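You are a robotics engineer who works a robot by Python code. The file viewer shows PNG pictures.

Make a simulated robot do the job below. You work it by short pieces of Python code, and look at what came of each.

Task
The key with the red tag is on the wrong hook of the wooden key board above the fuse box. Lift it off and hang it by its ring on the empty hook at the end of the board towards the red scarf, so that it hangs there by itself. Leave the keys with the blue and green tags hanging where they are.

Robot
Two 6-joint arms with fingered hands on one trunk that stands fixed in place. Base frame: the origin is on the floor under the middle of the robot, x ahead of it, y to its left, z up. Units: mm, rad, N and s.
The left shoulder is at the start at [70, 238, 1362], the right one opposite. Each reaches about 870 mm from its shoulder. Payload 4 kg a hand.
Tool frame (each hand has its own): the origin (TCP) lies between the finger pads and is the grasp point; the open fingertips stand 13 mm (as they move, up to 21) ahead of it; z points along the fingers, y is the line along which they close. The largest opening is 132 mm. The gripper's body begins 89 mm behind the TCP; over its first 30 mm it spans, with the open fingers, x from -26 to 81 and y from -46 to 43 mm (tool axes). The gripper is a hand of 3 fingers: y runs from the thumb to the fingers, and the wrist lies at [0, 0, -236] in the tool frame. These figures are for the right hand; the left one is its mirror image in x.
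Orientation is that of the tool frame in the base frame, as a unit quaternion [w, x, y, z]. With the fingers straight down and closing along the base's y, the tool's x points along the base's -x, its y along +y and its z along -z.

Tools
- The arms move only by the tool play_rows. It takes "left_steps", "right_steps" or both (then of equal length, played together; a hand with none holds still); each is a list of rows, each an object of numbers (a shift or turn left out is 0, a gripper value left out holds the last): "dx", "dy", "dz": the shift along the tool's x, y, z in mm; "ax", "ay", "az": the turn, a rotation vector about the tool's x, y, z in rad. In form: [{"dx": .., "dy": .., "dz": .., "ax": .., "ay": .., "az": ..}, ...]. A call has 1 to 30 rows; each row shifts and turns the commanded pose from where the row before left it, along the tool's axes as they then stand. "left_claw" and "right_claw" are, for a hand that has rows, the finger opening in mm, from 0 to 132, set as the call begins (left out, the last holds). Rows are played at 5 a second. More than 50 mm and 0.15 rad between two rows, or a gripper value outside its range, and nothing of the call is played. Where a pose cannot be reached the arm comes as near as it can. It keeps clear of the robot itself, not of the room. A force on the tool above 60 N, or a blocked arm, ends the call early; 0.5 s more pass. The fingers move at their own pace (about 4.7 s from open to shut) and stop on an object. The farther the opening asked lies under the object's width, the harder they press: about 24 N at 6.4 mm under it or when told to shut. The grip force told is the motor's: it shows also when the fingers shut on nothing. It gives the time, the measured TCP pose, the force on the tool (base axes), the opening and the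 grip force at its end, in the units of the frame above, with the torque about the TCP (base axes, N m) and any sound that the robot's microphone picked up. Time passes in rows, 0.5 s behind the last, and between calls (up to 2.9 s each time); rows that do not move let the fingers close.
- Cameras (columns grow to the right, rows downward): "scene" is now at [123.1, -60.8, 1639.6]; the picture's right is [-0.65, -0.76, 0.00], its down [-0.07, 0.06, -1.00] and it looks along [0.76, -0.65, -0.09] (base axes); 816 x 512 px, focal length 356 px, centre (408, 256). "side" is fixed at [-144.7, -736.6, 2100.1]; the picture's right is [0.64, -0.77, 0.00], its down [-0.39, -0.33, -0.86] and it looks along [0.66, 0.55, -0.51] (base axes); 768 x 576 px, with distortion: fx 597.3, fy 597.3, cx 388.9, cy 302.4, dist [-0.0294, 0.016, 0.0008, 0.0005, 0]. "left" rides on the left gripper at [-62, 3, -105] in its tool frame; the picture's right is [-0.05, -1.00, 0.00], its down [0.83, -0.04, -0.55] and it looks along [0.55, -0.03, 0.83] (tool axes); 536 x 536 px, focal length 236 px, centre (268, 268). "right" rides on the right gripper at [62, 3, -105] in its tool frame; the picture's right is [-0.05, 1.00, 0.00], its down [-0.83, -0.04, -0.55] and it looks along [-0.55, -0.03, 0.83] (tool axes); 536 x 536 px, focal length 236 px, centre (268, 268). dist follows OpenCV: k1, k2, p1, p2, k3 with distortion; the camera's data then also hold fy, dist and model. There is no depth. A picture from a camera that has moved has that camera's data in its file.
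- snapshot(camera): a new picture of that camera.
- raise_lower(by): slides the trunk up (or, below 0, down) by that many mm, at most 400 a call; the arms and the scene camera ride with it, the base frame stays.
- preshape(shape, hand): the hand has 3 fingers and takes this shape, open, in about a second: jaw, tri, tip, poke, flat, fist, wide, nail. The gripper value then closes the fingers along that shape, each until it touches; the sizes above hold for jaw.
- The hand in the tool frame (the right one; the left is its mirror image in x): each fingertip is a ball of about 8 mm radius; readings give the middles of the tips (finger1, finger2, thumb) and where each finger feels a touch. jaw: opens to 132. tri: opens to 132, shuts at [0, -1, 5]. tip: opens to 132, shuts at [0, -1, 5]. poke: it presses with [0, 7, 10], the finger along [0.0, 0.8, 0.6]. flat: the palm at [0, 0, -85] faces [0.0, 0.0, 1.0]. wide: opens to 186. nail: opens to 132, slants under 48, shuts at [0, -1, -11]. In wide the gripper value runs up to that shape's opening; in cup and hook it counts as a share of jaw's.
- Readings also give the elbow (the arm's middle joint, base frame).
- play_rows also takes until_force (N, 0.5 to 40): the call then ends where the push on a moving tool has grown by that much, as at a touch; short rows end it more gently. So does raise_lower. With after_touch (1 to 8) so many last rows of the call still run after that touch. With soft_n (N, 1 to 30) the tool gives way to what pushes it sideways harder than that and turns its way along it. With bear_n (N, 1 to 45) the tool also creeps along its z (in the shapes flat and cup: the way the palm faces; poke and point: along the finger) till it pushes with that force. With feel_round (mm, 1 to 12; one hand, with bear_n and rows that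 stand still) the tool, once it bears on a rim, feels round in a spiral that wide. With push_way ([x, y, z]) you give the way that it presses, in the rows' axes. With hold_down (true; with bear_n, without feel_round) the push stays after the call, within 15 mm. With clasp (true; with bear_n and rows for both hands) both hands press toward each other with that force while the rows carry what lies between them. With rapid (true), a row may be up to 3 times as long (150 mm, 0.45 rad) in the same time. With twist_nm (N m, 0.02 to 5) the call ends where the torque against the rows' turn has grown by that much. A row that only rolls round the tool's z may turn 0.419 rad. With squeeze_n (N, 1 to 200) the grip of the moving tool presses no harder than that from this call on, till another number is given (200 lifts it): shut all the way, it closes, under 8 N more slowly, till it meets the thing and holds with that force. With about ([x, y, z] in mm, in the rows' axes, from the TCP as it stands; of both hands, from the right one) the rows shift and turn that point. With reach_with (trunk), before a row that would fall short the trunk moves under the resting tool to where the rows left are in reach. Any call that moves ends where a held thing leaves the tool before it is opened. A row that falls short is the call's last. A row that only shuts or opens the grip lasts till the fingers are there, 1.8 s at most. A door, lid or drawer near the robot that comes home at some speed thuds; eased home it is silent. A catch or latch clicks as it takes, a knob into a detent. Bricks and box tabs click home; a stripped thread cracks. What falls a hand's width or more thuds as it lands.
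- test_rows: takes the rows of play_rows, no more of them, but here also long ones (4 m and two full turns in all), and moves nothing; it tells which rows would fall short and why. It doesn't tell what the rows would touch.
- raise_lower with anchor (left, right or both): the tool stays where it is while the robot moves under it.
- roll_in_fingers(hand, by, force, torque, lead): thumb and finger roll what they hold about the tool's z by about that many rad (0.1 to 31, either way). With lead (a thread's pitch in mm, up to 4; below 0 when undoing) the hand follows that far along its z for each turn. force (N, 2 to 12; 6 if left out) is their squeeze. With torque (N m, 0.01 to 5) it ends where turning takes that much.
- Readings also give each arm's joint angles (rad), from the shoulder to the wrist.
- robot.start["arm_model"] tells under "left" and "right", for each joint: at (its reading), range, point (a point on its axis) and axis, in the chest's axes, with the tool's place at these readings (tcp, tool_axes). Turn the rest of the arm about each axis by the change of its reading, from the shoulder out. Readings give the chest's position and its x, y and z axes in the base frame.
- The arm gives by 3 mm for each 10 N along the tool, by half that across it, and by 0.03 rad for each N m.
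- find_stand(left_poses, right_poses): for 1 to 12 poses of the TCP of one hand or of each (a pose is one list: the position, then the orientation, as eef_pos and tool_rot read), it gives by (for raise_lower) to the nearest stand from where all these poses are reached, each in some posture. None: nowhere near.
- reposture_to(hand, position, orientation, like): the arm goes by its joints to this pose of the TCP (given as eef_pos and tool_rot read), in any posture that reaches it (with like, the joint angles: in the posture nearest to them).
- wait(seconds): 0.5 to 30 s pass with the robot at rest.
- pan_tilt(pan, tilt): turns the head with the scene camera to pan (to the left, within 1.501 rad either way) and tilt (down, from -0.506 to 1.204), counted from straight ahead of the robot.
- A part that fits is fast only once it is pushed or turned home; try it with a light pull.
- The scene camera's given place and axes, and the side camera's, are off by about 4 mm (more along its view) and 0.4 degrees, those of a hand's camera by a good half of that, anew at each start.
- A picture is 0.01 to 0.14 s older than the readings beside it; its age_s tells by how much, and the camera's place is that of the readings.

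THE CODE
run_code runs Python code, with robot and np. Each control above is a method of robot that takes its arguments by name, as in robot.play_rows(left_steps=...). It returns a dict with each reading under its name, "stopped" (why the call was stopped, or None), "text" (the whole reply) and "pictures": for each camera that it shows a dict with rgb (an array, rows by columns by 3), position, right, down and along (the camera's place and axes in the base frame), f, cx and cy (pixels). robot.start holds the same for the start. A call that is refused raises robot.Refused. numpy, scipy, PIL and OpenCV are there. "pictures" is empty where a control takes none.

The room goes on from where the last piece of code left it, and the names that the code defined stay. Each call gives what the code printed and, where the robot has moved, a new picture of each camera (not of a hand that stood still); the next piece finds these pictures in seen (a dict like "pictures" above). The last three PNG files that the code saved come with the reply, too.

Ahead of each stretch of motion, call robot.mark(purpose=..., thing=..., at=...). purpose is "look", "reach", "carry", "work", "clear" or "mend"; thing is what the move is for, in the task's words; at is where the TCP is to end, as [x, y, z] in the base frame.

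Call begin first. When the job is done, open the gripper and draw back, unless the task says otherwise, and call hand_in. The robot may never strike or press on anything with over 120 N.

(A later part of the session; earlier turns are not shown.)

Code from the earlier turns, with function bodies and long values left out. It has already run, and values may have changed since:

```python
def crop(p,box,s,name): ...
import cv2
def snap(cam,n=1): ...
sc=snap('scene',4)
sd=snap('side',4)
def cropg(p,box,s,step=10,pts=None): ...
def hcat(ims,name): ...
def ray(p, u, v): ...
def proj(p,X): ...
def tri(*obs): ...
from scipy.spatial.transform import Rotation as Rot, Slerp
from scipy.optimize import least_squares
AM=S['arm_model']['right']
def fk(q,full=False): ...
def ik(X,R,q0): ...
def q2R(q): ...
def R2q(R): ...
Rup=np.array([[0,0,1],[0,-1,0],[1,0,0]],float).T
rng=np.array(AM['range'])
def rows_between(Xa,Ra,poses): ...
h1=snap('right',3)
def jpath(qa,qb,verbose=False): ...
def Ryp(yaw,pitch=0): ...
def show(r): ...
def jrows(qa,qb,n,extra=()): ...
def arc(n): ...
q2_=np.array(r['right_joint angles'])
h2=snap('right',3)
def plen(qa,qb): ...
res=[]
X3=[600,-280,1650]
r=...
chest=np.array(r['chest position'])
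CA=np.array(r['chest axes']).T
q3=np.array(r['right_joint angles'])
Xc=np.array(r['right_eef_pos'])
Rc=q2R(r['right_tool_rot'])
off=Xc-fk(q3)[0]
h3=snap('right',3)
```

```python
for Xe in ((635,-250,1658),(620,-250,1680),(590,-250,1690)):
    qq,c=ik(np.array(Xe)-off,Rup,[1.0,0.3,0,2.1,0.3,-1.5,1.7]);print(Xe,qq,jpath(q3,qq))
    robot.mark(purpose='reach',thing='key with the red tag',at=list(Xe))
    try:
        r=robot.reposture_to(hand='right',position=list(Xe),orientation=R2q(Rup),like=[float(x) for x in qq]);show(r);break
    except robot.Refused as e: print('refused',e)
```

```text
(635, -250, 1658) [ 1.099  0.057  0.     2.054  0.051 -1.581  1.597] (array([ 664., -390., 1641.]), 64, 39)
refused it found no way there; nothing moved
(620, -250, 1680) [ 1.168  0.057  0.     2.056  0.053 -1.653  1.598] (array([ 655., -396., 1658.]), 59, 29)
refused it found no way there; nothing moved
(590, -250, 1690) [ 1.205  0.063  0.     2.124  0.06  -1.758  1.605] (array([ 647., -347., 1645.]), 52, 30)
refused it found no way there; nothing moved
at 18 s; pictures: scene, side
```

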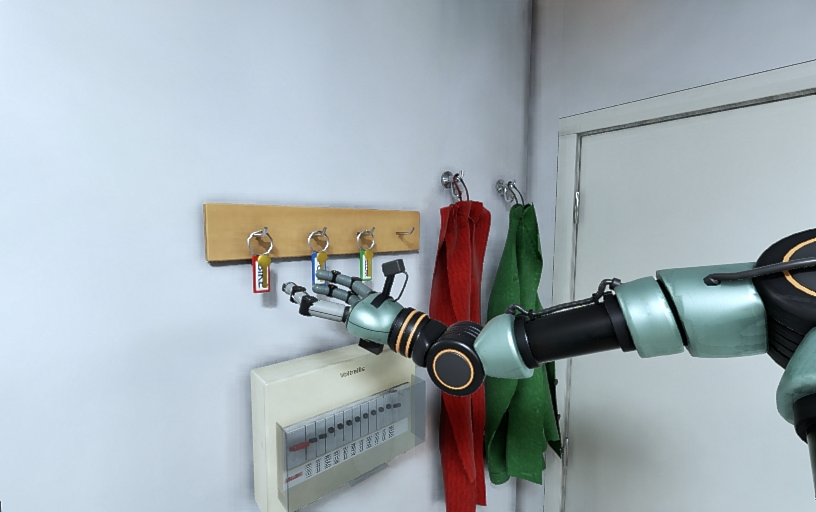

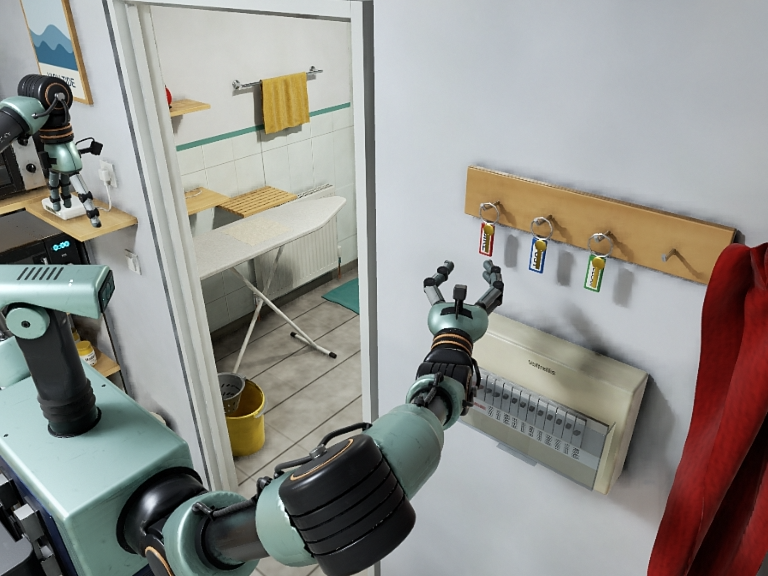

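```python
from scipy.interpolate import PchipInterpolator, CubicSpline
PT=np.array(AM['point']);AX=np.array(AM['axis']);AX=AX/np.maximum(np.linalg.norm(AX,axis=1),1e-9)[:,None];AT=np.array(AM['at']);IDX=[0,1,3,4,5,6]
KK=[np.array([[0,-a[2],a[1]],[a[2],0,-a[0]],[-a[1],a[0],0]]) for a in AX]
def fkJ(q):
    R=CA.copy();t=chest.copy();ps_=[];as_=[]
    for i in IDX:
        ps_.append(R@PT[i]+t);as_.append(R@AX[i]);th=q[i]-AT[i]
        Ri=np.eye(3)+np.sin(th)*KK[i]+(1-np.cos(th))*KK[i]@KK[i]
        t=t+R@(PT[i]-Ri@PT[i]);R=R@Ri
    X=R@np.array(AM['tcp'])+t;Rt=R@np.array(AM['tool_axes']).T
    as_=np.array(as_);return X,Rt,np.vstack([np.cross(as_,X-np.array(ps_)).T/1000,as_.T])
def simrun(q,poses,lam,w,iters,sub,err):
    q=q.copy();Xa,Ra,_=fkJ(q)
    for Xb,Rb in poses:
        Xb=Xb-off+err;rv=cv2.Rodrigues(Ra.T@Rb)[0].ravel()
        for k in range(1,sub+1):
            Xt=Xa+(Xb-Xa)*k/sub;Rt=Ra@cv2.Rodrigues(rv*k/sub)[0]
            for it in range(iters):
                X,R,J=fkJ(q);e=np.r_[(Xt-X)/1000,w*cv2.Rodrigues(Rt@R.T)[0].ravel()];J[3:]*=w
                if np.linalg.norm(e)<2e-4:break
                dq=J.T@np.linalg.solve(J@J.T+lam**2*np.eye(6),e);dq*=min(1,.2/abs(dq).max())
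                q[IDX]+=dq;q=np.clip(q,rng[:,0],rng[:,1])
        Xa,Ra=Xb,Rb
    return q
Xpre=np.array([640,-250,1650.])
qe,c=ik(Xpre-off,Rup,[1.0,0.3,0,2.1,0.3,-1.5,1.7])
def mkpath(q5f,q6f,q7f,n,q1f=.40):
    W=np.array([q3,[q1f-.12,1.80,0,2.08,q5f,q6f+.10,q7f+.1],[q1f+.14,1.30,0,2.08,q5f-.1,q6f-.10,q7f-.1],qe])
    sp=PchipInterpolator([0,.25,.45,1],W)
    out=[]
    for s in np.linspace(0,1,n+1)[1:]:
        X,R=fk(sp(s));out.append((X+off,R))
    return out
import itertools,time
for q5f,q6f,q7f in ((1.5,-.05,1.6),(2.2,0,1.2),(2.5,0,1.0),(2.4,-.15,1.0)):
    ps=mkpath(q5f,q6f,q7f,24);ok=[]
    for lam,w,sub,ey in itertools.product((.003,.01,.05),(.3,1),(1,2),(-3,0,3)):
        q=simrun(q3,ps,lam,w,25,sub,np.array([0,ey,0]));ok.append(int(abs(q-qe).max()<.15))
    print(q5f,q6f,sum(ok),len(ok),''.join(map(str,ok)))
    print('  ',[robot.test_rows(right_steps=rows_between(Xc,Rc,[(X+[0,ey,0],R) for X,R in mkpath(q5f,q6f,q7f,n)]))['text'][:5] for n in (16,23,30) for ey in (-3,0,3)])
```

```text
1.5 -0.05 24 36 110110110110110110110110110110110110
   ['every', 'right', 'right', 'every', 'right', 'right', 'every', 'right', 'right']
2.2 0 28 36 110110110110110110110110111111111111
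   ['every', 'every', 'right', 'every', 'every', 'right', 'every', 'every', 'right']
2.5 0 30 36 110110110110111110111110111111111111
   ['every', 'every', 'every', 'every', 'every', 'right', 'every', 'every', 'right']
2.4 -0.15 34 36 111110111110111111111111111111111111
   ['every', 'every', 'right', 'every', 'every', 'right', 'every', 'every', 'right']
at 18 s; pictures: scene, side
```

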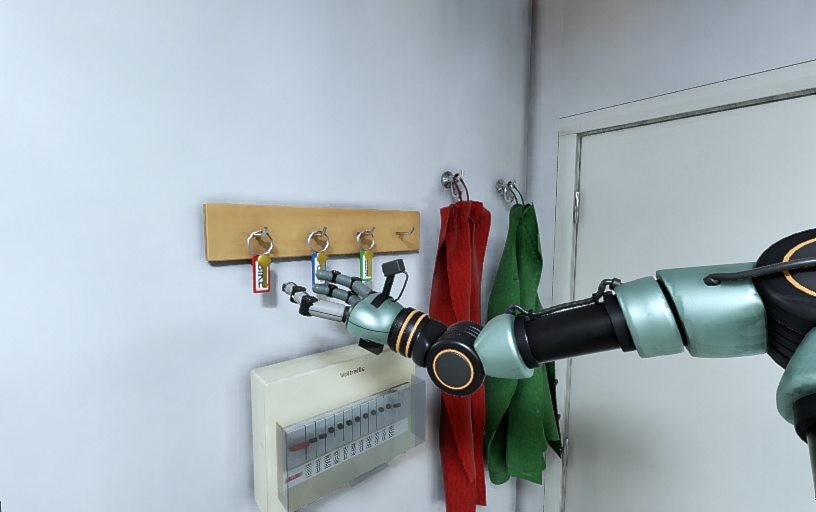

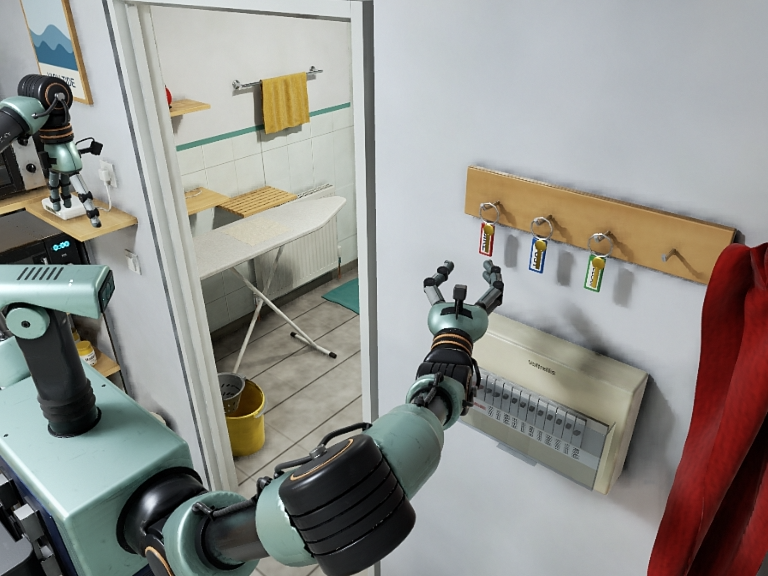

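```python
def bump(ps,ey):
    n=len(ps);s=np.linspace(0,1,n+1)[1:];b=np.interp(s,[0,.25,.45,.8,1],[0,1,1,0,0])
    return [(X+[0,ey*k,0],R) for (X,R),k in zip(ps,b)]
for cfg in ((2.2,0,1.2),(2.5,0,1.0),(2.4,-.1,1.1)):
    print(cfg)
    for ey in (-12,-9,-7,-5,-3,-1,1,2):
        T=[robot.test_rows(right_steps=rows_between(Xc,Rc,bump(mkpath(*cfg,n),ey)))['text'] for n in (18,24,30)]
        p48=bump(mkpath(*cfg,48),ey);p48=p48[1:8:2]+p48[8:28]+p48[31::4]
        T.append(robot.test_rows(right_steps=rows_between(Xc,Rc,p48))['text'])
        ps=bump(mkpath(*cfg,24),ey)
        ok=[int(abs(simrun(q3,ps,lam,w,25,2,np.zeros(3))-qe).max()<.15) for lam,w in itertools.product((.003,.01,.05),(.3,1))]
        print(ey,[t[:5] if t[0]=='e' else t[28:60] for t in T],ok)
for X,R in mkpath(2.5,0,1.0,24): print(X.round(),R[:,2].round(2),R[:,0].round(2))
```

```text
(2.2, 0, 1.2)
-12 [' row 5, 6, 7 (row 5: joint 4 at ', ' row 7, 8, 9, 10 (row 7: joint 4', ' row 8, 9, 10, 11, 12, 13 (row 8', ' row 9, 10, 11, 12, 13, 14, 15, '] [0, 1, 1, 1, 1, 1]
-9 [' row 6, 7 (row 6: joint 4 at its', ' row 6, 7, 8, 9 (row 6: the arm ', ' row 9, 10, 11, 12 (row 9: joint', ' row 10, 11, 12, 13 (row 10: joi'] [1, 1, 1, 1, 1, 1]
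-7 [' row 6, 7 (row 6: joint 4 at its', 'every', " row 11 (row 11: the arm can't t", 'every'] [1, 1, 1, 1, 1, 1]
-5 ['every', 'every', 'every', 'every'] [1, 1, 1, 1, 1, 1]
-3 ['every', 'every', 'every', 'every'] [1, 1, 1, 1, 1, 1]
-1 ['every', 'every', 'every', 'every'] [1, 1, 1, 1, 1, 1]
1 ['every', 'every', 'every', 'every'] [1, 1, 1, 1, 1, 1]
2 ['every', ' row 19, 20, 21, 22, 23, 24 (row', 'every', ' row 27, 28, 29 (row 27: joint 2'] [0, 0, 0, 0, 1, 1]
(2.5, 0, 1.0)
-12 [' row 5, 6, 7, 8 (row 5: joint 4 ', ' row 6, 7, 8, 9, 10, 11 (row 6: ', ' row 8, 9, 10, 11, 12, 13 (row 8', ' row 8, 9, 10, 11, 12, 13, 14, 1'] [1, 1, 1, 1, 1, 1]
-9 [' row 5, 6, 7 (row 5: joint 4 at ', ' row 7, 8, 9, 10 (row 7: joint 4', ' row 9, 10, 11, 12 (row 9: joint', ' row 10, 11, 12, 13, 14, 15, 16 '] [1, 1, 1, 1, 1, 1]
-7 [' row 6, 7 (row 6: joint 4 at its', ' row 7, 9 (row 7: joint 4 at its', ' row 10, 11 (row 10: joint 4 at ', ' row 11, 12, 13 (row 11: joint 4'] [1, 1, 1, 1, 1, 1]
-5 ['every', 'every', 'every', 'every'] [1, 1, 1, 1, 1, 1]
-3 ['every', 'every', 'every', 'every'] [1, 1, 1, 1, 1, 1]
-1 ['every', 'every', 'every', 'every'] [1, 1, 1, 1, 1, 1]
1 ['every', 'every', 'every', 'every'] [1, 1, 1, 1, 1, 1]
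2 ['every', ' row 19, 20, 21, 22, 23, 24 (row', ' row 23, 24, 25, 26, 27, 28, 29,', ' row 27, 28, 29 (row 27: joint 2'] [0, 0, 1, 1, 1, 1]
(2.4, -0.1, 1.1)
-12 [' row 5, 6, 7 (row 5: joint 4 at ', ' row 6, 7, 8, 9 (row 6: joint 4 ', ' row 7, 8, 9, 10, 11, 12 (row 7:', ' row 7, 8, 9, 10, 11, 12, 13, 14'] [1, 1, 1, 1, 1, 1]
-9 [' row 5, 6, 7 (row 5: joint 4 at ', ' row 6, 7, 8, 9 (row 6: joint 4 ', ' row 8, 10, 11 (row 8: joint 4 a', ' row 8, 11, 12, 13 (row 8: joint'] [1, 1, 1, 1, 1, 1]
-7 [' row 5, 6 (row 5: joint 4 at its', ' row 6 (row 6: joint 4 at its en', ' row 8 (row 8: joint 4 at its en', ' row 8 (row 8: joint 4 at its en'] [1, 1, 1, 1, 1, 1]
-5 [" row 5 (row 5: the arm can't tak", 'every', " row 8 (row 8: the arm can't tak", " row 9 (row 9: the arm can't tak"] [1, 1, 1, 1, 1, 1]
-3 ['every', 'every', 'every', 'every'] [1, 1, 1, 1, 1, 1]
-1 ['every', 'every', 'every', 'every'] [1, 1, 1, 1, 1, 1]
1 ['every', 'every', 'every', 'every'] [1, 1, 1, 1, 1, 1]
2 ['every', ' row 9 (row 9: joint 4 at its en', 'every', ' row 14 (row 14: joint 4 at its '] [1, 1, 1, 1, 1, 1]
[ 604. -306. 1647.] [0.9  0.36 0.25] [-0.22 -0.12  0.97]
[ 603. -322. 1641.] [0.92 0.33 0.22] [-0.18 -0.13  0.97]
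[ 599. -331. 1636.] [0.93 0.33 0.19] [-0.15 -0.15  0.98]
[ 593. -334. 1635.] [0.92 0.35 0.18] [-0.12 -0.17  0.98]
[ 586. -332. 1637.] [0.91 0.38 0.19] [-0.12 -0.19  0.97]
[ 577. -328. 1643.] [0.88 0.42 0.22] [-0.14 -0.21  0.97]
[ 569. -323. 1653.] [0.85 0.45 0.27] [-0.18 -0.23  0.96]
[ 560. -318. 1666.] [0.81 0.48 0.33] [-0.23 -0.26  0.94]
[ 550. -312. 1679.] [0.77 0.5  0.4 ] [-0.29 -0.29  0.91]
[ 541. -304. 1691.] [0.72 0.52 0.46] [-0.33 -0.32  0.89]
[ 531. -293. 1701.] [0.66 0.55 0.51] [-0.35 -0.36  0.86]
[ 522. -278. 1707.] [0.6  0.59 0.54] [-0.37 -0.39  0.84]
[ 513. -262. 1712.] [0.55 0.62 0.56] [-0.4  -0.4   0.83]
[ 506. -244. 1715.] [0.5  0.66 0.56] [-0.43 -0.38  0.82]
[ 503. -225. 1715.] [0.46 0.69 0.55] [-0.46 -0.34  0.82]
[ 504. -206. 1713.] [0.45 0.72 0.53] [-0.5  -0.29  0.82]
[ 511. -189. 1709.] [0.46 0.74 0.49] [-0.53 -0.22  0.82]
[ 525. -174. 1704.] [0.51 0.74 0.44] [-0.54 -0.13  0.83]
[ 545. -165. 1699.] [0.58 0.71 0.39] [-0.53 -0.03  0.85]
[ 570. -163. 1693.] [0.68 0.65 0.33] [-0.49  0.06  0.87]
[ 596. -171. 1687.] [0.79 0.55 0.27] [-0.4   0.13  0.91]
[ 620. -189. 1679.] [0.89 0.4  0.2 ] [-0.28  0.16  0.95]
[ 636. -216. 1667.] [0.97 0.22 0.11] [-0.14  0.12  0.98]
[ 640. -250. 1650.] [1. 0. 0.] [ 0. -0.  1.]
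at 18 s; pictures: scene, side
```

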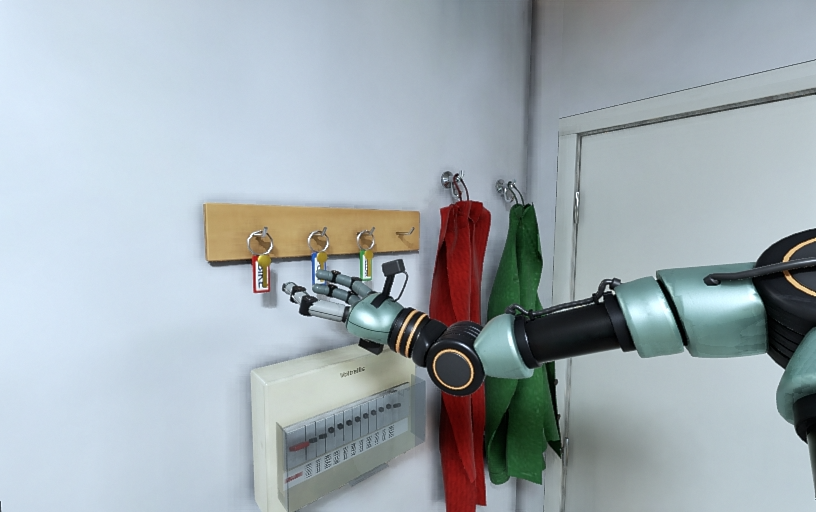

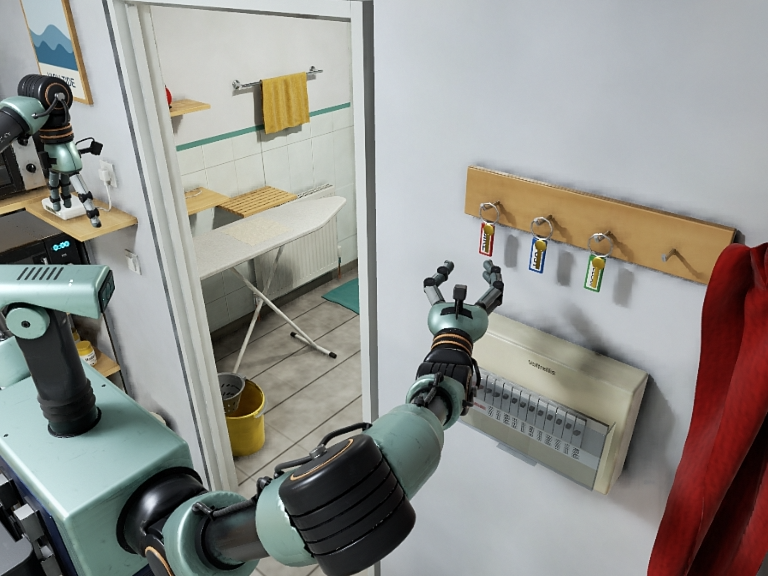

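```python
def mkpath2(n):
    W=np.array([q3,[.28,1.80,0,2.08,2.25,.10,1.3],[.54,1.30,0,2.08,2.0,-.11,1.25],[.76,.80,0,2.08,.85,-.62,1.95],qe])
    sp=PchipInterpolator([0,.25,.45,.7,1],W)
    return [(fk(sp(s))[0]+off,fk(sp(s))[1]) for s in np.linspace(0,1,n+1)[1:]]
for ey in (-5,-4,-2.5,-1,0,1):
    T=[robot.test_rows(right_steps=rows_between(Xc,Rc,bump(mkpath2(n),ey)))['text'] for n in (18,24,26,30)]
    ps=bump(mkpath2(26),ey)
    print(ey,[t[:5] if t[0]=='e' else t[28:60] for t in T],[int(abs(simrun(q3,ps,lam,w,25,2,np.zeros(3))-qe).max()<.15) for lam,w in itertools.product((.003,.01,.05),(.3,1))])
ps=bump(mkpath2(26),-2.5)
for (X,R),w in zip(ps,rows_between(Xc,Rc,ps)):
    v=np.array(list(w.values()));print(X.round(),R[:,2].round(2),np.linalg.norm(v[:3]).round(1),np.linalg.norm(v[3:]).round(3))
```

```text
-5 ['every', 'every', 'every', " row 14 (row 14: the arm can't t"] [1, 1, 1, 1, 1, 1]
-4 ['every', 'every', 'every', 'every'] [1, 1, 1, 1, 1, 1]
-2.5 ['every', 'every', 'every', 'every'] [1, 1, 1, 1, 1, 1]
-1 ['every', 'every', 'every', 'every'] [1, 1, 1, 1, 1, 1]
0 ['every', 'every', 'every', 'every'] [1, 1, 1, 1, 1, 1]
1 ['every', 'every', 'every', 'every'] [1, 1, 1, 1, 1, 1]
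[ 601. -299. 1647.] [0.89 0.39 0.26] 18.0 0.056
[ 599. -312. 1644.] [0.9  0.37 0.23] 13.3 0.037
[ 595. -320. 1641.] [0.91 0.37 0.21] 9.6 0.023
[ 590. -325. 1639.] [0.9  0.38 0.2 ] 7.1 0.019
[ 584. -326. 1640.] [0.89 0.4  0.2 ] 6.2 0.027
[ 578. -326. 1643.] [0.88 0.42 0.21] 6.9 0.042
[ 571. -325. 1649.] [0.86 0.45 0.24] 9.0 0.057
[ 564. -322. 1658.] [0.83 0.47 0.29] 12.3 0.064
[ 557. -319. 1669.] [0.8  0.49 0.35] 13.9 0.069
[ 550. -314. 1680.] [0.76 0.5  0.41] 13.9 0.069
[ 544. -307. 1689.] [0.73 0.52 0.45] 12.4 0.062
[ 540. -298. 1694.] [0.69 0.54 0.48] 10.5 0.049
[ 539. -290. 1694.] [0.68 0.55 0.48] 8.9 0.025
[ 544. -283. 1692.] [0.68 0.55 0.48] 8.5 0.011
[ 554. -281. 1688.] [0.71 0.54 0.46] 10.8 0.036
[ 567. -283. 1684.] [0.75 0.49 0.44] 13.8 0.061
[ 581. -289. 1683.] [0.79 0.43 0.43] 15.3 0.078
[ 594. -295. 1684.] [0.83 0.36 0.42] 13.6 0.081
[ 604. -297. 1685.] [0.86 0.3  0.41] 10.9 0.079
[ 614. -300. 1685.] [0.89 0.23 0.39] 10.6 0.081
[ 624. -302. 1684.] [0.92 0.16 0.36] 9.7 0.082
[ 632. -302. 1681.] [0.94 0.1  0.32] 8.6 0.084
[ 638. -298. 1676.] [0.96 0.04 0.26] 8.9 0.085
[ 642. -289. 1669.] [0.98 0.   0.19] 12.2 0.088
[ 643. -273. 1660.] [ 1.   -0.01  0.1 ] 18.1 0.097
[ 640. -250. 1650.] [1. 0. 0.] 25.6 0.117
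at 18 s; pictures: scene, side
```

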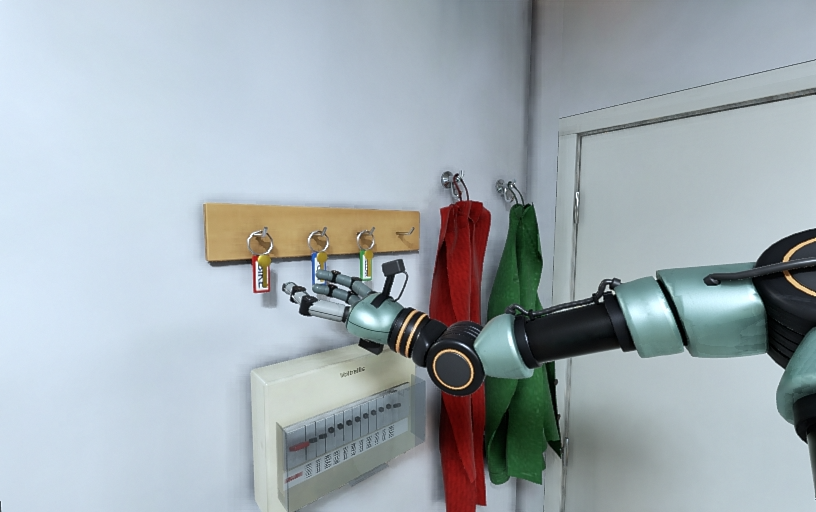

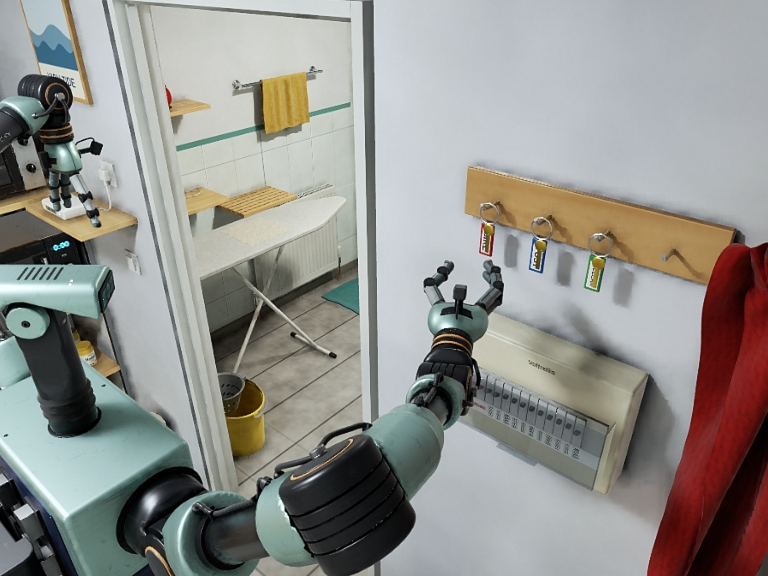

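```python
robot.mark(purpose='reach',thing='key with the red tag',at=[float(x) for x in Xpre])
rows=rows_between(Xc,Rc,ps)
r=robot.play_rows(right_steps=rows[:14]);show(r)
q=r['right_joint angles']
if r['stopped'] is None and q[1]<1.45 and 'out of reach' not in r['text'] and q[5]<0:
    r=robot.play_rows(right_steps=rows[14:]);show(r)
```

```text
stopped None
t: 21.2
right_eef_pos: [543.9, -282.6, 1690.9]
right_tool_rot: [-0.281, 0.481, 0.171, 0.812]
right_contact_force: [-0.9, -0.2, 0.6]
right_wrist_torque: [0.01, -0.02, -0.01]
right_gripper_width: 46.5
right_grip_force: 0.2
right_shape: jaw
right_fingertips: [[12.0, 30.7, 4.8], [-11.3, 31.8, 5.3], [-0.3, -32.1, 3.3]]
right_joint angles: [0.607, 1.14, 0.0, 2.082, 1.691, -0.229, 1.436]
right_elbow: [171.7, -529.0, 1369.7]
right joints allow a turn about the tool's z of: [1.571, -4.363]
trunk travel left (down, up): [-907.0, 33.0]
chest position: [2.2, 1.3, 1462.0]
stopped None
t: 24.7
right_eef_pos: [639.8, -247.4, 1649.1]
right_tool_rot: [0.002, 0.705, -0.002, 0.709]
right_contact_force: [-0.3, -0.5, 0.9]
right_wrist_torque: [0.01, 0.01, -0.02]
right_gripper_width: 46.5
right_grip_force: 0.1
right_shape: jaw
right_fingertips: [[12.0, 30.7, 4.8], [-11.3, 31.8, 5.3], [-0.3, -32.1, 3.3]]
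right_joint angles: [1.066, 0.052, 0.0, 2.056, 0.042, -1.546, 1.597]
right_elbow: [364.9, -255.5, 1333.0]
right joints allow a turn about the tool's z of: [1.396, -4.538]
trunk travel left (down, up): [-907.0, 33.0]
chest position: [2.5, 1.2, 1461.9]
at 25 s; pictures: scene, right, side
```

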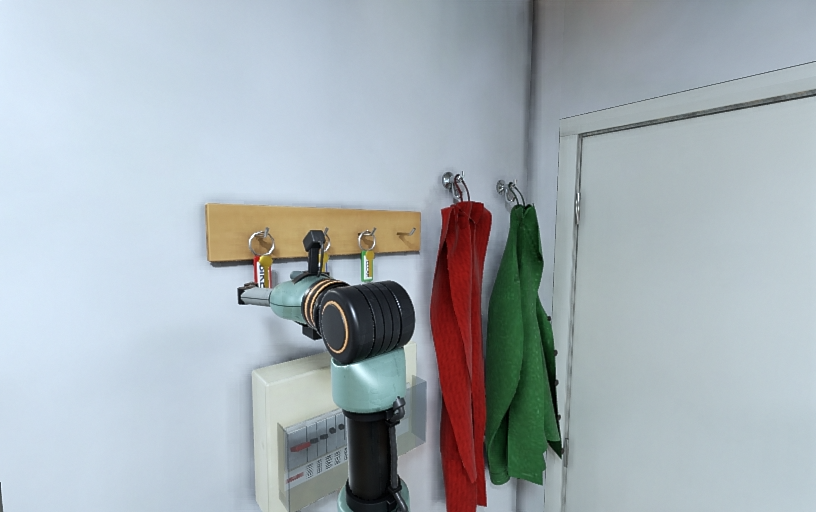

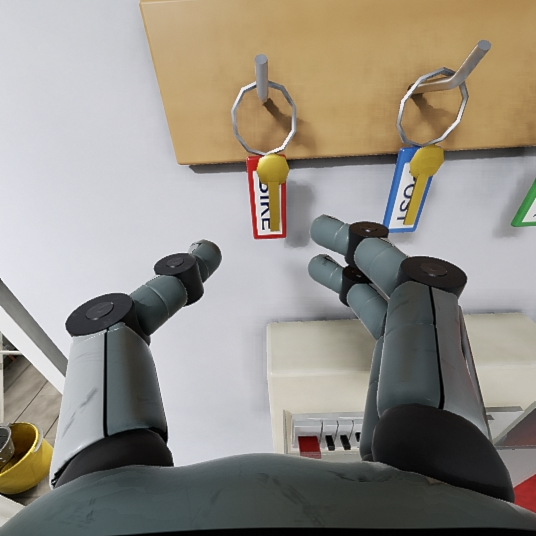

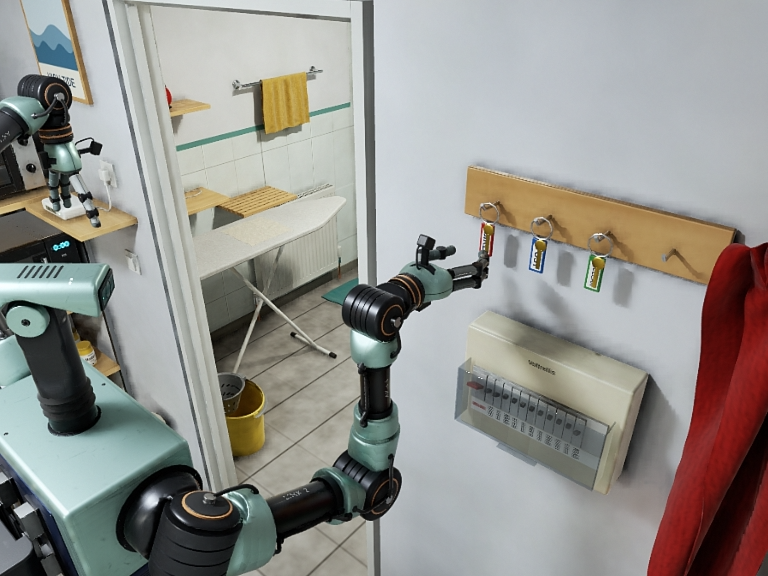

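```python
h4=snap('right',3)
def around(p,X,w,h,s,pts=None,step=10):
    u,v=proj(p,X).round().astype(int);return cropg(p,(u-w,v-h,u+w,v+h),s,step,pts)
hcat([around(p,[706,-250,1658],28,50,8) for p in (h2,h3,h4)],'a.png')
hcat([around(p,[700,-250,1712],38,58,6) for p in (h2,h3,h4)],'b.png')
hcat([cropg(h4,(150,205,400,320),6,20)],'c.png')
for p in (h2,h3,h4): print(proj(p,[706,-250,1658]).round()-[28,50],proj(p,[700,-250,1712]).round()-[38,58])
```

```text
[148. 116.] [116.  35.]
[260. 168.] [246.  97.]
[242. 148.] [228.  49.]
at 25 s; pictures: a.png, b.png, c.png
```

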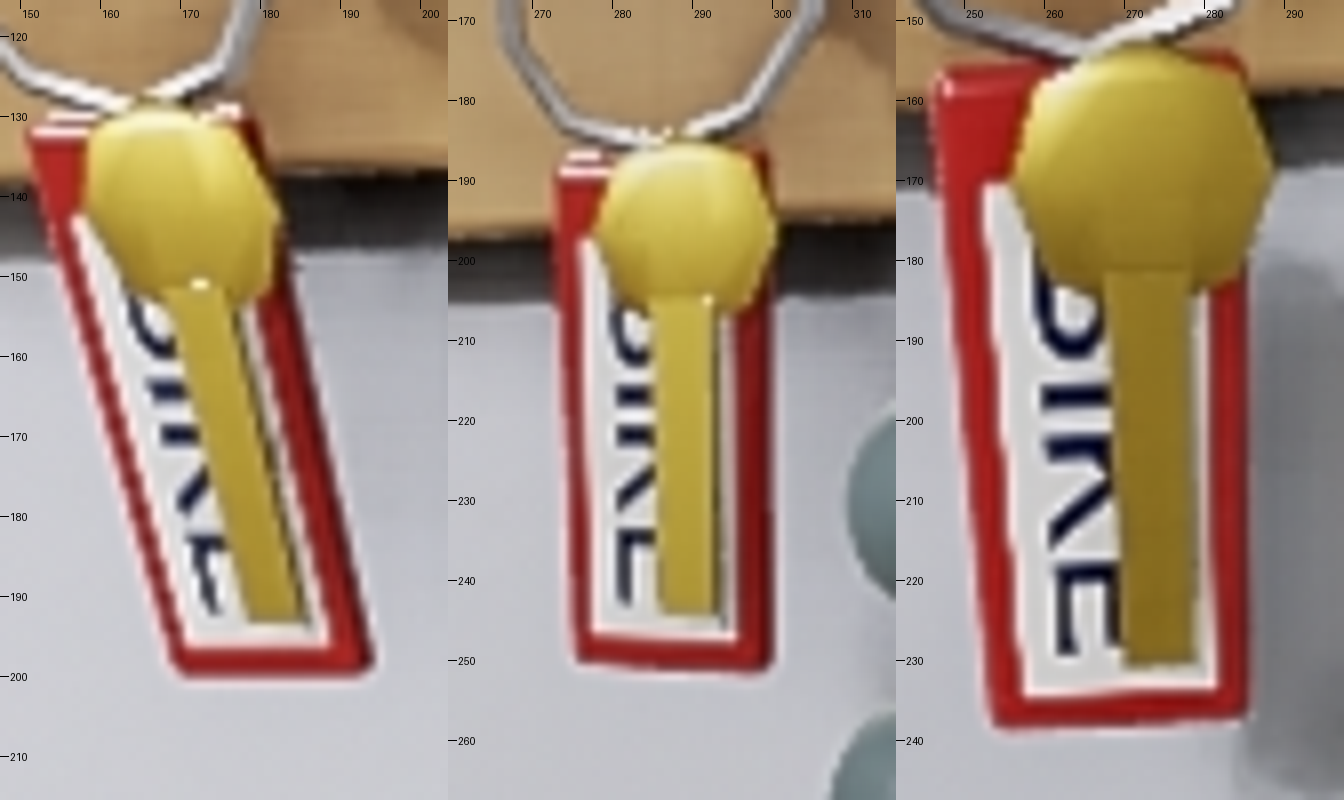

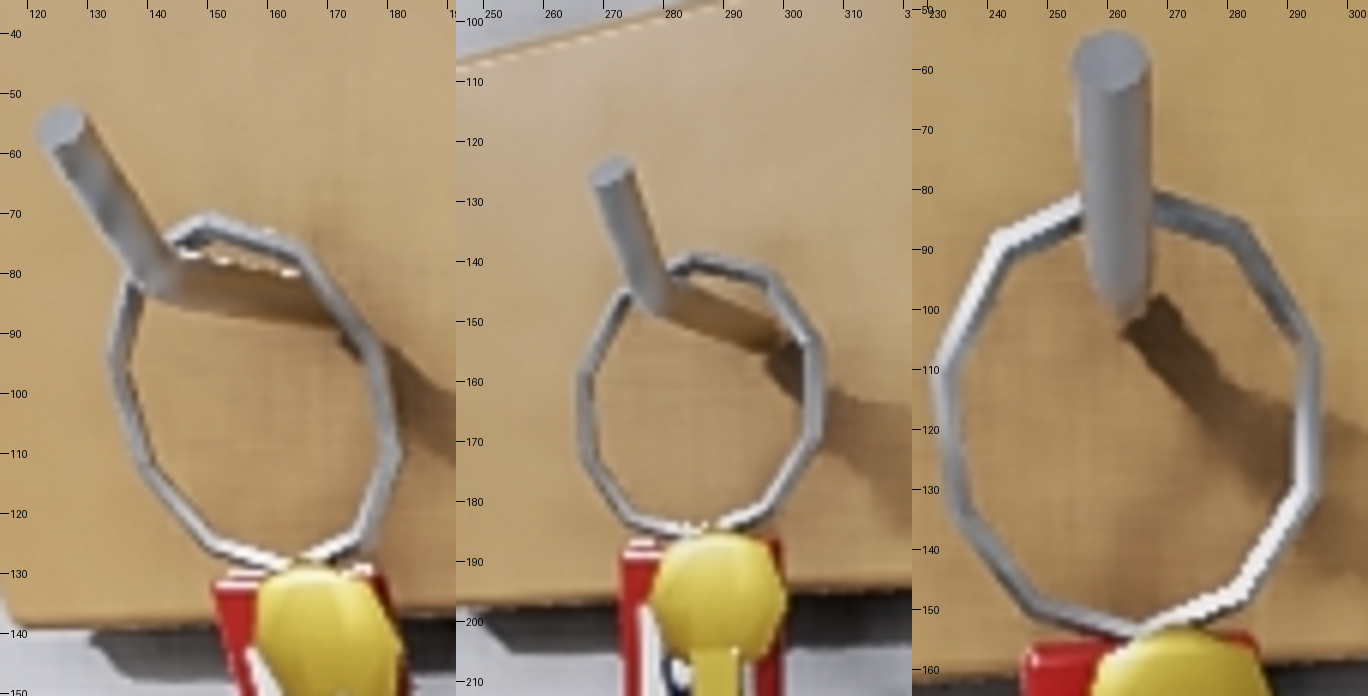

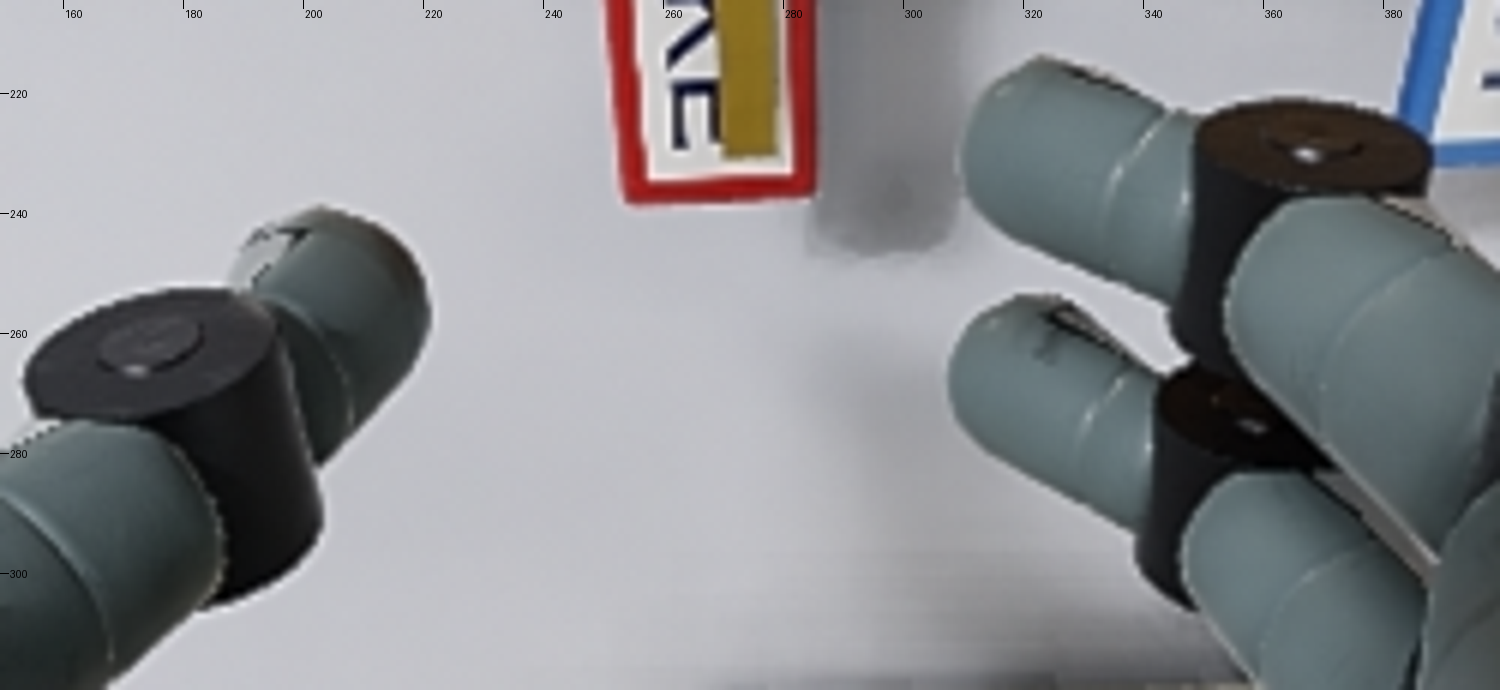

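```python
cams=dict(h1=h1,h2=h2,h3=h3,h4=h4,sc=sc,sd=sd)
OBS={
'lab_bl':dict(h2=(170.4,196.5),h3=(277.6,246.6),h4=(257.6,234.6),h1=(217.4,197.5)),
'lab_br':dict(h2=(189,196.4),h3=(295.6,247.6),h4=(281.5,233.5),h1=(232.6,196.5)),
'lab_tl':dict(h2=(156.6,142.5),h3=(276,197.4),h4=(252.3,170.5),h1=(210.6,155.4)),
'tag_fbl':dict(h2=(169.6,200.1),h3=(275.5,250.3),h4=(253.6,238.6),h1=(215.8,200.5),sd=(478.3,252.6)),
'blade':dict(h2=(182.1,193.4),h3=(289.3,244.3),h4=(274.5,230.6),h1=(227.6,194.1),sc=(262.3,224),sd=(485.8,251.7)),
'tip':dict(h2=(125.8,55.3),h3=(271.3,125),h4=(260.5,58.7),h1=(204.9,95.9),sc=(262.8,160.8),sd=(481.3,204.3)),
'bend':dict(h2=(141.8,80.5),h3=(278.2,145.8),h1=(209.9,111.3)),
'r_top':dict(h2=(150.2,71.5),h3=(285.7,139.8),h1=(211.1,103.8)),
'r1':dict(h2=(164.8,76.2),h3=(297.5,142.2),h4=(281.8,86.5)),
'r2':dict(h2=(177.5,93),h3=(305,154),h4=(293.8,106.7)),
'r3':dict(h2=(181.2,111.7),h3=(305,169.3),h4=(293.5,130.2)),
'r4':dict(h2=(175.3,124.3),h3=(297.3,181.2),h4=(282.3,147.7)),
'r6':dict(h2=(151.2,125.3),h3=(274.3,183),h4=(247.8,149.5)),
'r7':dict(h2=(139.8,112.8),h3=(267.2,172.3),h4=(235,133)),
'r8':dict(h2=(134.8,94.2),h3=(267,158.5),h4=(232.8,109.8)),
'btip':dict(h1=(316,89),h2=(279.5,42.5),h3=(429.5,94),h4=(484,45),sc=(323.8,168.5),sd=(535.8,220)),
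'gtip':dict(h1=(429.8,81.8),h2=(464,25),sc=(372.5,174.2),sd=(596,236.3)),
'ebend':dict(h1=(523.5,92.8),sc=(409,185),sd=(664,260)),
'ebase':dict(h1=(489.5,95),sc=(396,186.2),sd=(674,249.5)),
'etip':dict(sc=(412.6,178.5),sd=(663.3,255)),
}
def adj(p,e):
    M=np.array([p['right'],p['down'],p['along']]).T;M2=M@Rot.from_rotvec(e[3:6]).as_matrix()
    q=dict(p);q['position']=p['position']+M@e[:3];q['right'],q['down'],q['along']=M2.T;return q
def bundle():
    names=list(OBS);hs=[c for c in cams if c[0]=='h']
    X0_=np.array([tri(*[(cams[c],uv) for c,uv in OBS[n].items()])[0] for n in names])
    ne=18+6*len(hs)
    def cs(x):
        C={c:adj(cams[c],x[:6]+x[18+6*i:24+6*i]) for i,c in enumerate(hs)};C['sc']=adj(sc,x[6:12]);C['sd']=adj(sd,x[12:18]);return C
    sig=np.r_[[1.5]*3,[.003]*3,[4]*3,[.006]*3,[4]*3,[.006]*3,np.tile([.4]*3+[.0015]*3,len(hs))]
    def f(x):
        C=cs(x);X=x[ne:].reshape(-1,3)
        return np.r_[np.concatenate([(proj(C[c],X[i])-uv)/.5 for i,n in enumerate(names) for c,uv in OBS[n].items()]),x[:ne]/sig]
    s=least_squares(f,np.r_[np.zeros(ne),X0_.ravel()],x_scale=np.r_[sig,np.ones(X0_.size)])
    sdv=np.sqrt(np.diag(np.linalg.inv(s.jac.T@s.jac)))[ne:].reshape(-1,3)
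    print('rms',np.sqrt(np.mean(s.fun**2)),'hand',s.x[:6],'sc',s.x[6:12],'sd',s.x[12:18])
    G=dict(zip(names,s.x[ne:].reshape(-1,3)))
    for n,a,b in zip(names,sdv,X0_):print(n,G[n].round(1),a.round(1),b)
    return G,cs(s.x),s.x[:18]
G,C,E=bundle()
def hitx(p,uv,x):
    o,d=ray(p,*uv);return o+d*(x-o[0])/d[0]
fbr=hitx(C['h4'],(285.6,237.1),G['lab_br'][0]);print('front br',fbr)
for c,uv in (('h2',(194.5,198.3)),('h3',(300.3,250.6))):
    o,d=ray(C[c],*uv);print('back br',o+d*(fbr[1]-o[1])/d[1])
Xc=np.array(r['right_eef_pos']);Rc=q2R(r['right_tool_rot'])
for t in r['right_fingertips']:
    X=Xc+Rc@t;print(proj(h4,X),proj(C['h4'],X),8*236.5/((X-h4['position'])@h4['along']))
```

```text
rms 0.528349070750967 hand [ 0.25  -1.192 -0.188  0.002  0.003  0.002] sc [ 1.22   1.359  0.13  -0.001 -0.002 -0.005] sd [-0.414 -0.33  -1.099  0.     0.     0.002]
lab_bl [ 703.1 -240.5 1632.5] [1.5 1.3 1.5] [ 702.5 -239.4 1630.9]
lab_br [ 704.  -259.  1632.1] [1.5 1.2 1.5] [ 703.6 -257.9 1630.6]
lab_tl [ 704.5 -240.4 1678.8] [1.5 1.2 1.4] [ 703.6 -239.4 1677.4]
tag_fbl [ 705.5 -237.1 1628.1] [1.5 1.3 1.5] [ 705.5 -235.8 1626.5]
blade [ 702.  -253.6 1635.8] [1.4 1.2 1.4] [ 699.4 -253.3 1635.9]
tip [ 679.8 -249.9 1731.5] [1.2 1.2 1.4] [ 678.6 -249.3 1730.8]
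bend [ 691.2 -249.9 1719.5] [1.8 1.3 1.4] [ 688.9 -249.8 1717.9]
r_top [ 707.  -249.7 1726.1] [2.  1.4 1.4] [ 705.  -249.3 1724.5]
r1 [ 706.1 -260.9 1722.6] [1.4 1.2 1.4] [ 706.2 -259.6 1721.4]
r2 [ 706.6 -267.8 1712.5] [1.4 1.2 1.4] [ 706.5 -266.5 1711.2]
r3 [ 706.5 -267.8 1700.4] [1.4 1.2 1.4] [ 706.3 -266.5 1699.1]
r4 [ 705.7 -260.7 1691.4] [1.4 1.2 1.4] [ 705.6 -259.4 1690.1]
r6 [ 706.2 -238.5 1691.5] [1.5 1.2 1.4] [ 705.9 -237.2 1690.2]
r7 [ 706.5 -231.5 1701. ] [1.5 1.3 1.4] [ 705.8 -230.2 1699.7]
r8 [ 706.7 -231.6 1713.1] [1.5 1.2 1.4] [ 706.4 -230.3 1711.8]
btip [ 680.3 -350.4 1731.1] [1.1 1.2 1.4] [ 680.2 -349.9 1730.3]
gtip [ 680.5 -451.2 1731. ] [1.5 1.3 1.4] [ 680.1 -450.5 1730.5]
ebend [ 693.3 -549.8 1718.5] [1.6 1.5 1.5] [ 692.1 -549.3 1718.5]
ebase [ 735.8 -550.5 1718.9] [1.8 1.5 1.6] [ 734.8 -549.6 1719.1]
etip [ 680.8 -550.1 1730.9] [2.  1.5 1.7] [ 678.7 -549.8 1732.1]
front br [ 703.981 -262.09  1628.884]
back br [ 708.143 -262.09  1628.655]
back br [ 708.466 -262.09  1628.603]
[329.165 226.923] [326.549 229.862] 16.375458624163098
[326.982 266.009] [324.653 268.475] 14.681359409137555
[205.994 255.711] [204.093 258.591] 15.392368294548799
at 25 s; pictures: none, as the robot has not moved
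```

```python
def cur(): return np.array(r['right_eef_pos']),q2R(r['right_tool_rot'])
def line(Xb,Rb,n):
    Xa,Ra=cur();sl=Slerp([0,1],Rot.from_matrix([Ra,Rb]))
    ss=[(3*u*u-2*u**3) for u in np.linspace(0,1,n+1)[1:]]
    return rows_between(Xa,Ra,[(Xa+(np.array(Xb)-Xa)*s,sl(min(s,1)).as_matrix()) for s in ss])
Xg=[702.5,-250.1,1652]
robot.mark(purpose='reach',thing='key with the red tag',at=Xg)
r=robot.play_rows(right_steps=line(Xg,Rup,7),right_claw=37);show(r)
h5=snap('right',3);sd5=snap('side',3);sc5=snap('scene',3)
H5=adj(h5,E[:6])
hcat([cropg(h5,(180,60,370,330),4,20,pts=[proj(H5,X) for X in G.values()])],'a.png')
hcat([around(sd5,[700,-250,1670],45,50,7),around(sc5,[700,-250,1670],45,50,7)],'b.png')
```

```text
stopped None
t: 26.5
right_eef_pos: [702.7, -251.3, 1653.4]
right_tool_rot: [0.0, 0.709, -0.003, 0.706]
right_contact_force: [-0.2, 1.0, -0.3]
right_wrist_torque: [0.0, 0.0, 0.0]
right_gripper_width: 37.6
right_grip_force: 0.0
right_shape: jaw
right_fingertips: [[12.8, 26.7, 4.6], [-12.3, 26.5, 4.6], [-0.7, -28.2, 4.3]]
right_joint angles: [1.124, 0.052, 0.0, 1.82, 0.044, -1.375, 1.592]
right_elbow: [372.6, -254.9, 1350.5]
right joints allow a turn about the tool's z of: [1.396, -4.538]
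trunk travel left (down, up): [-907.0, 33.0]
chest position: [3.3, 1.6, 1460.9]
at 27 s; pictures: scene, right, side, a.png, b.png
```

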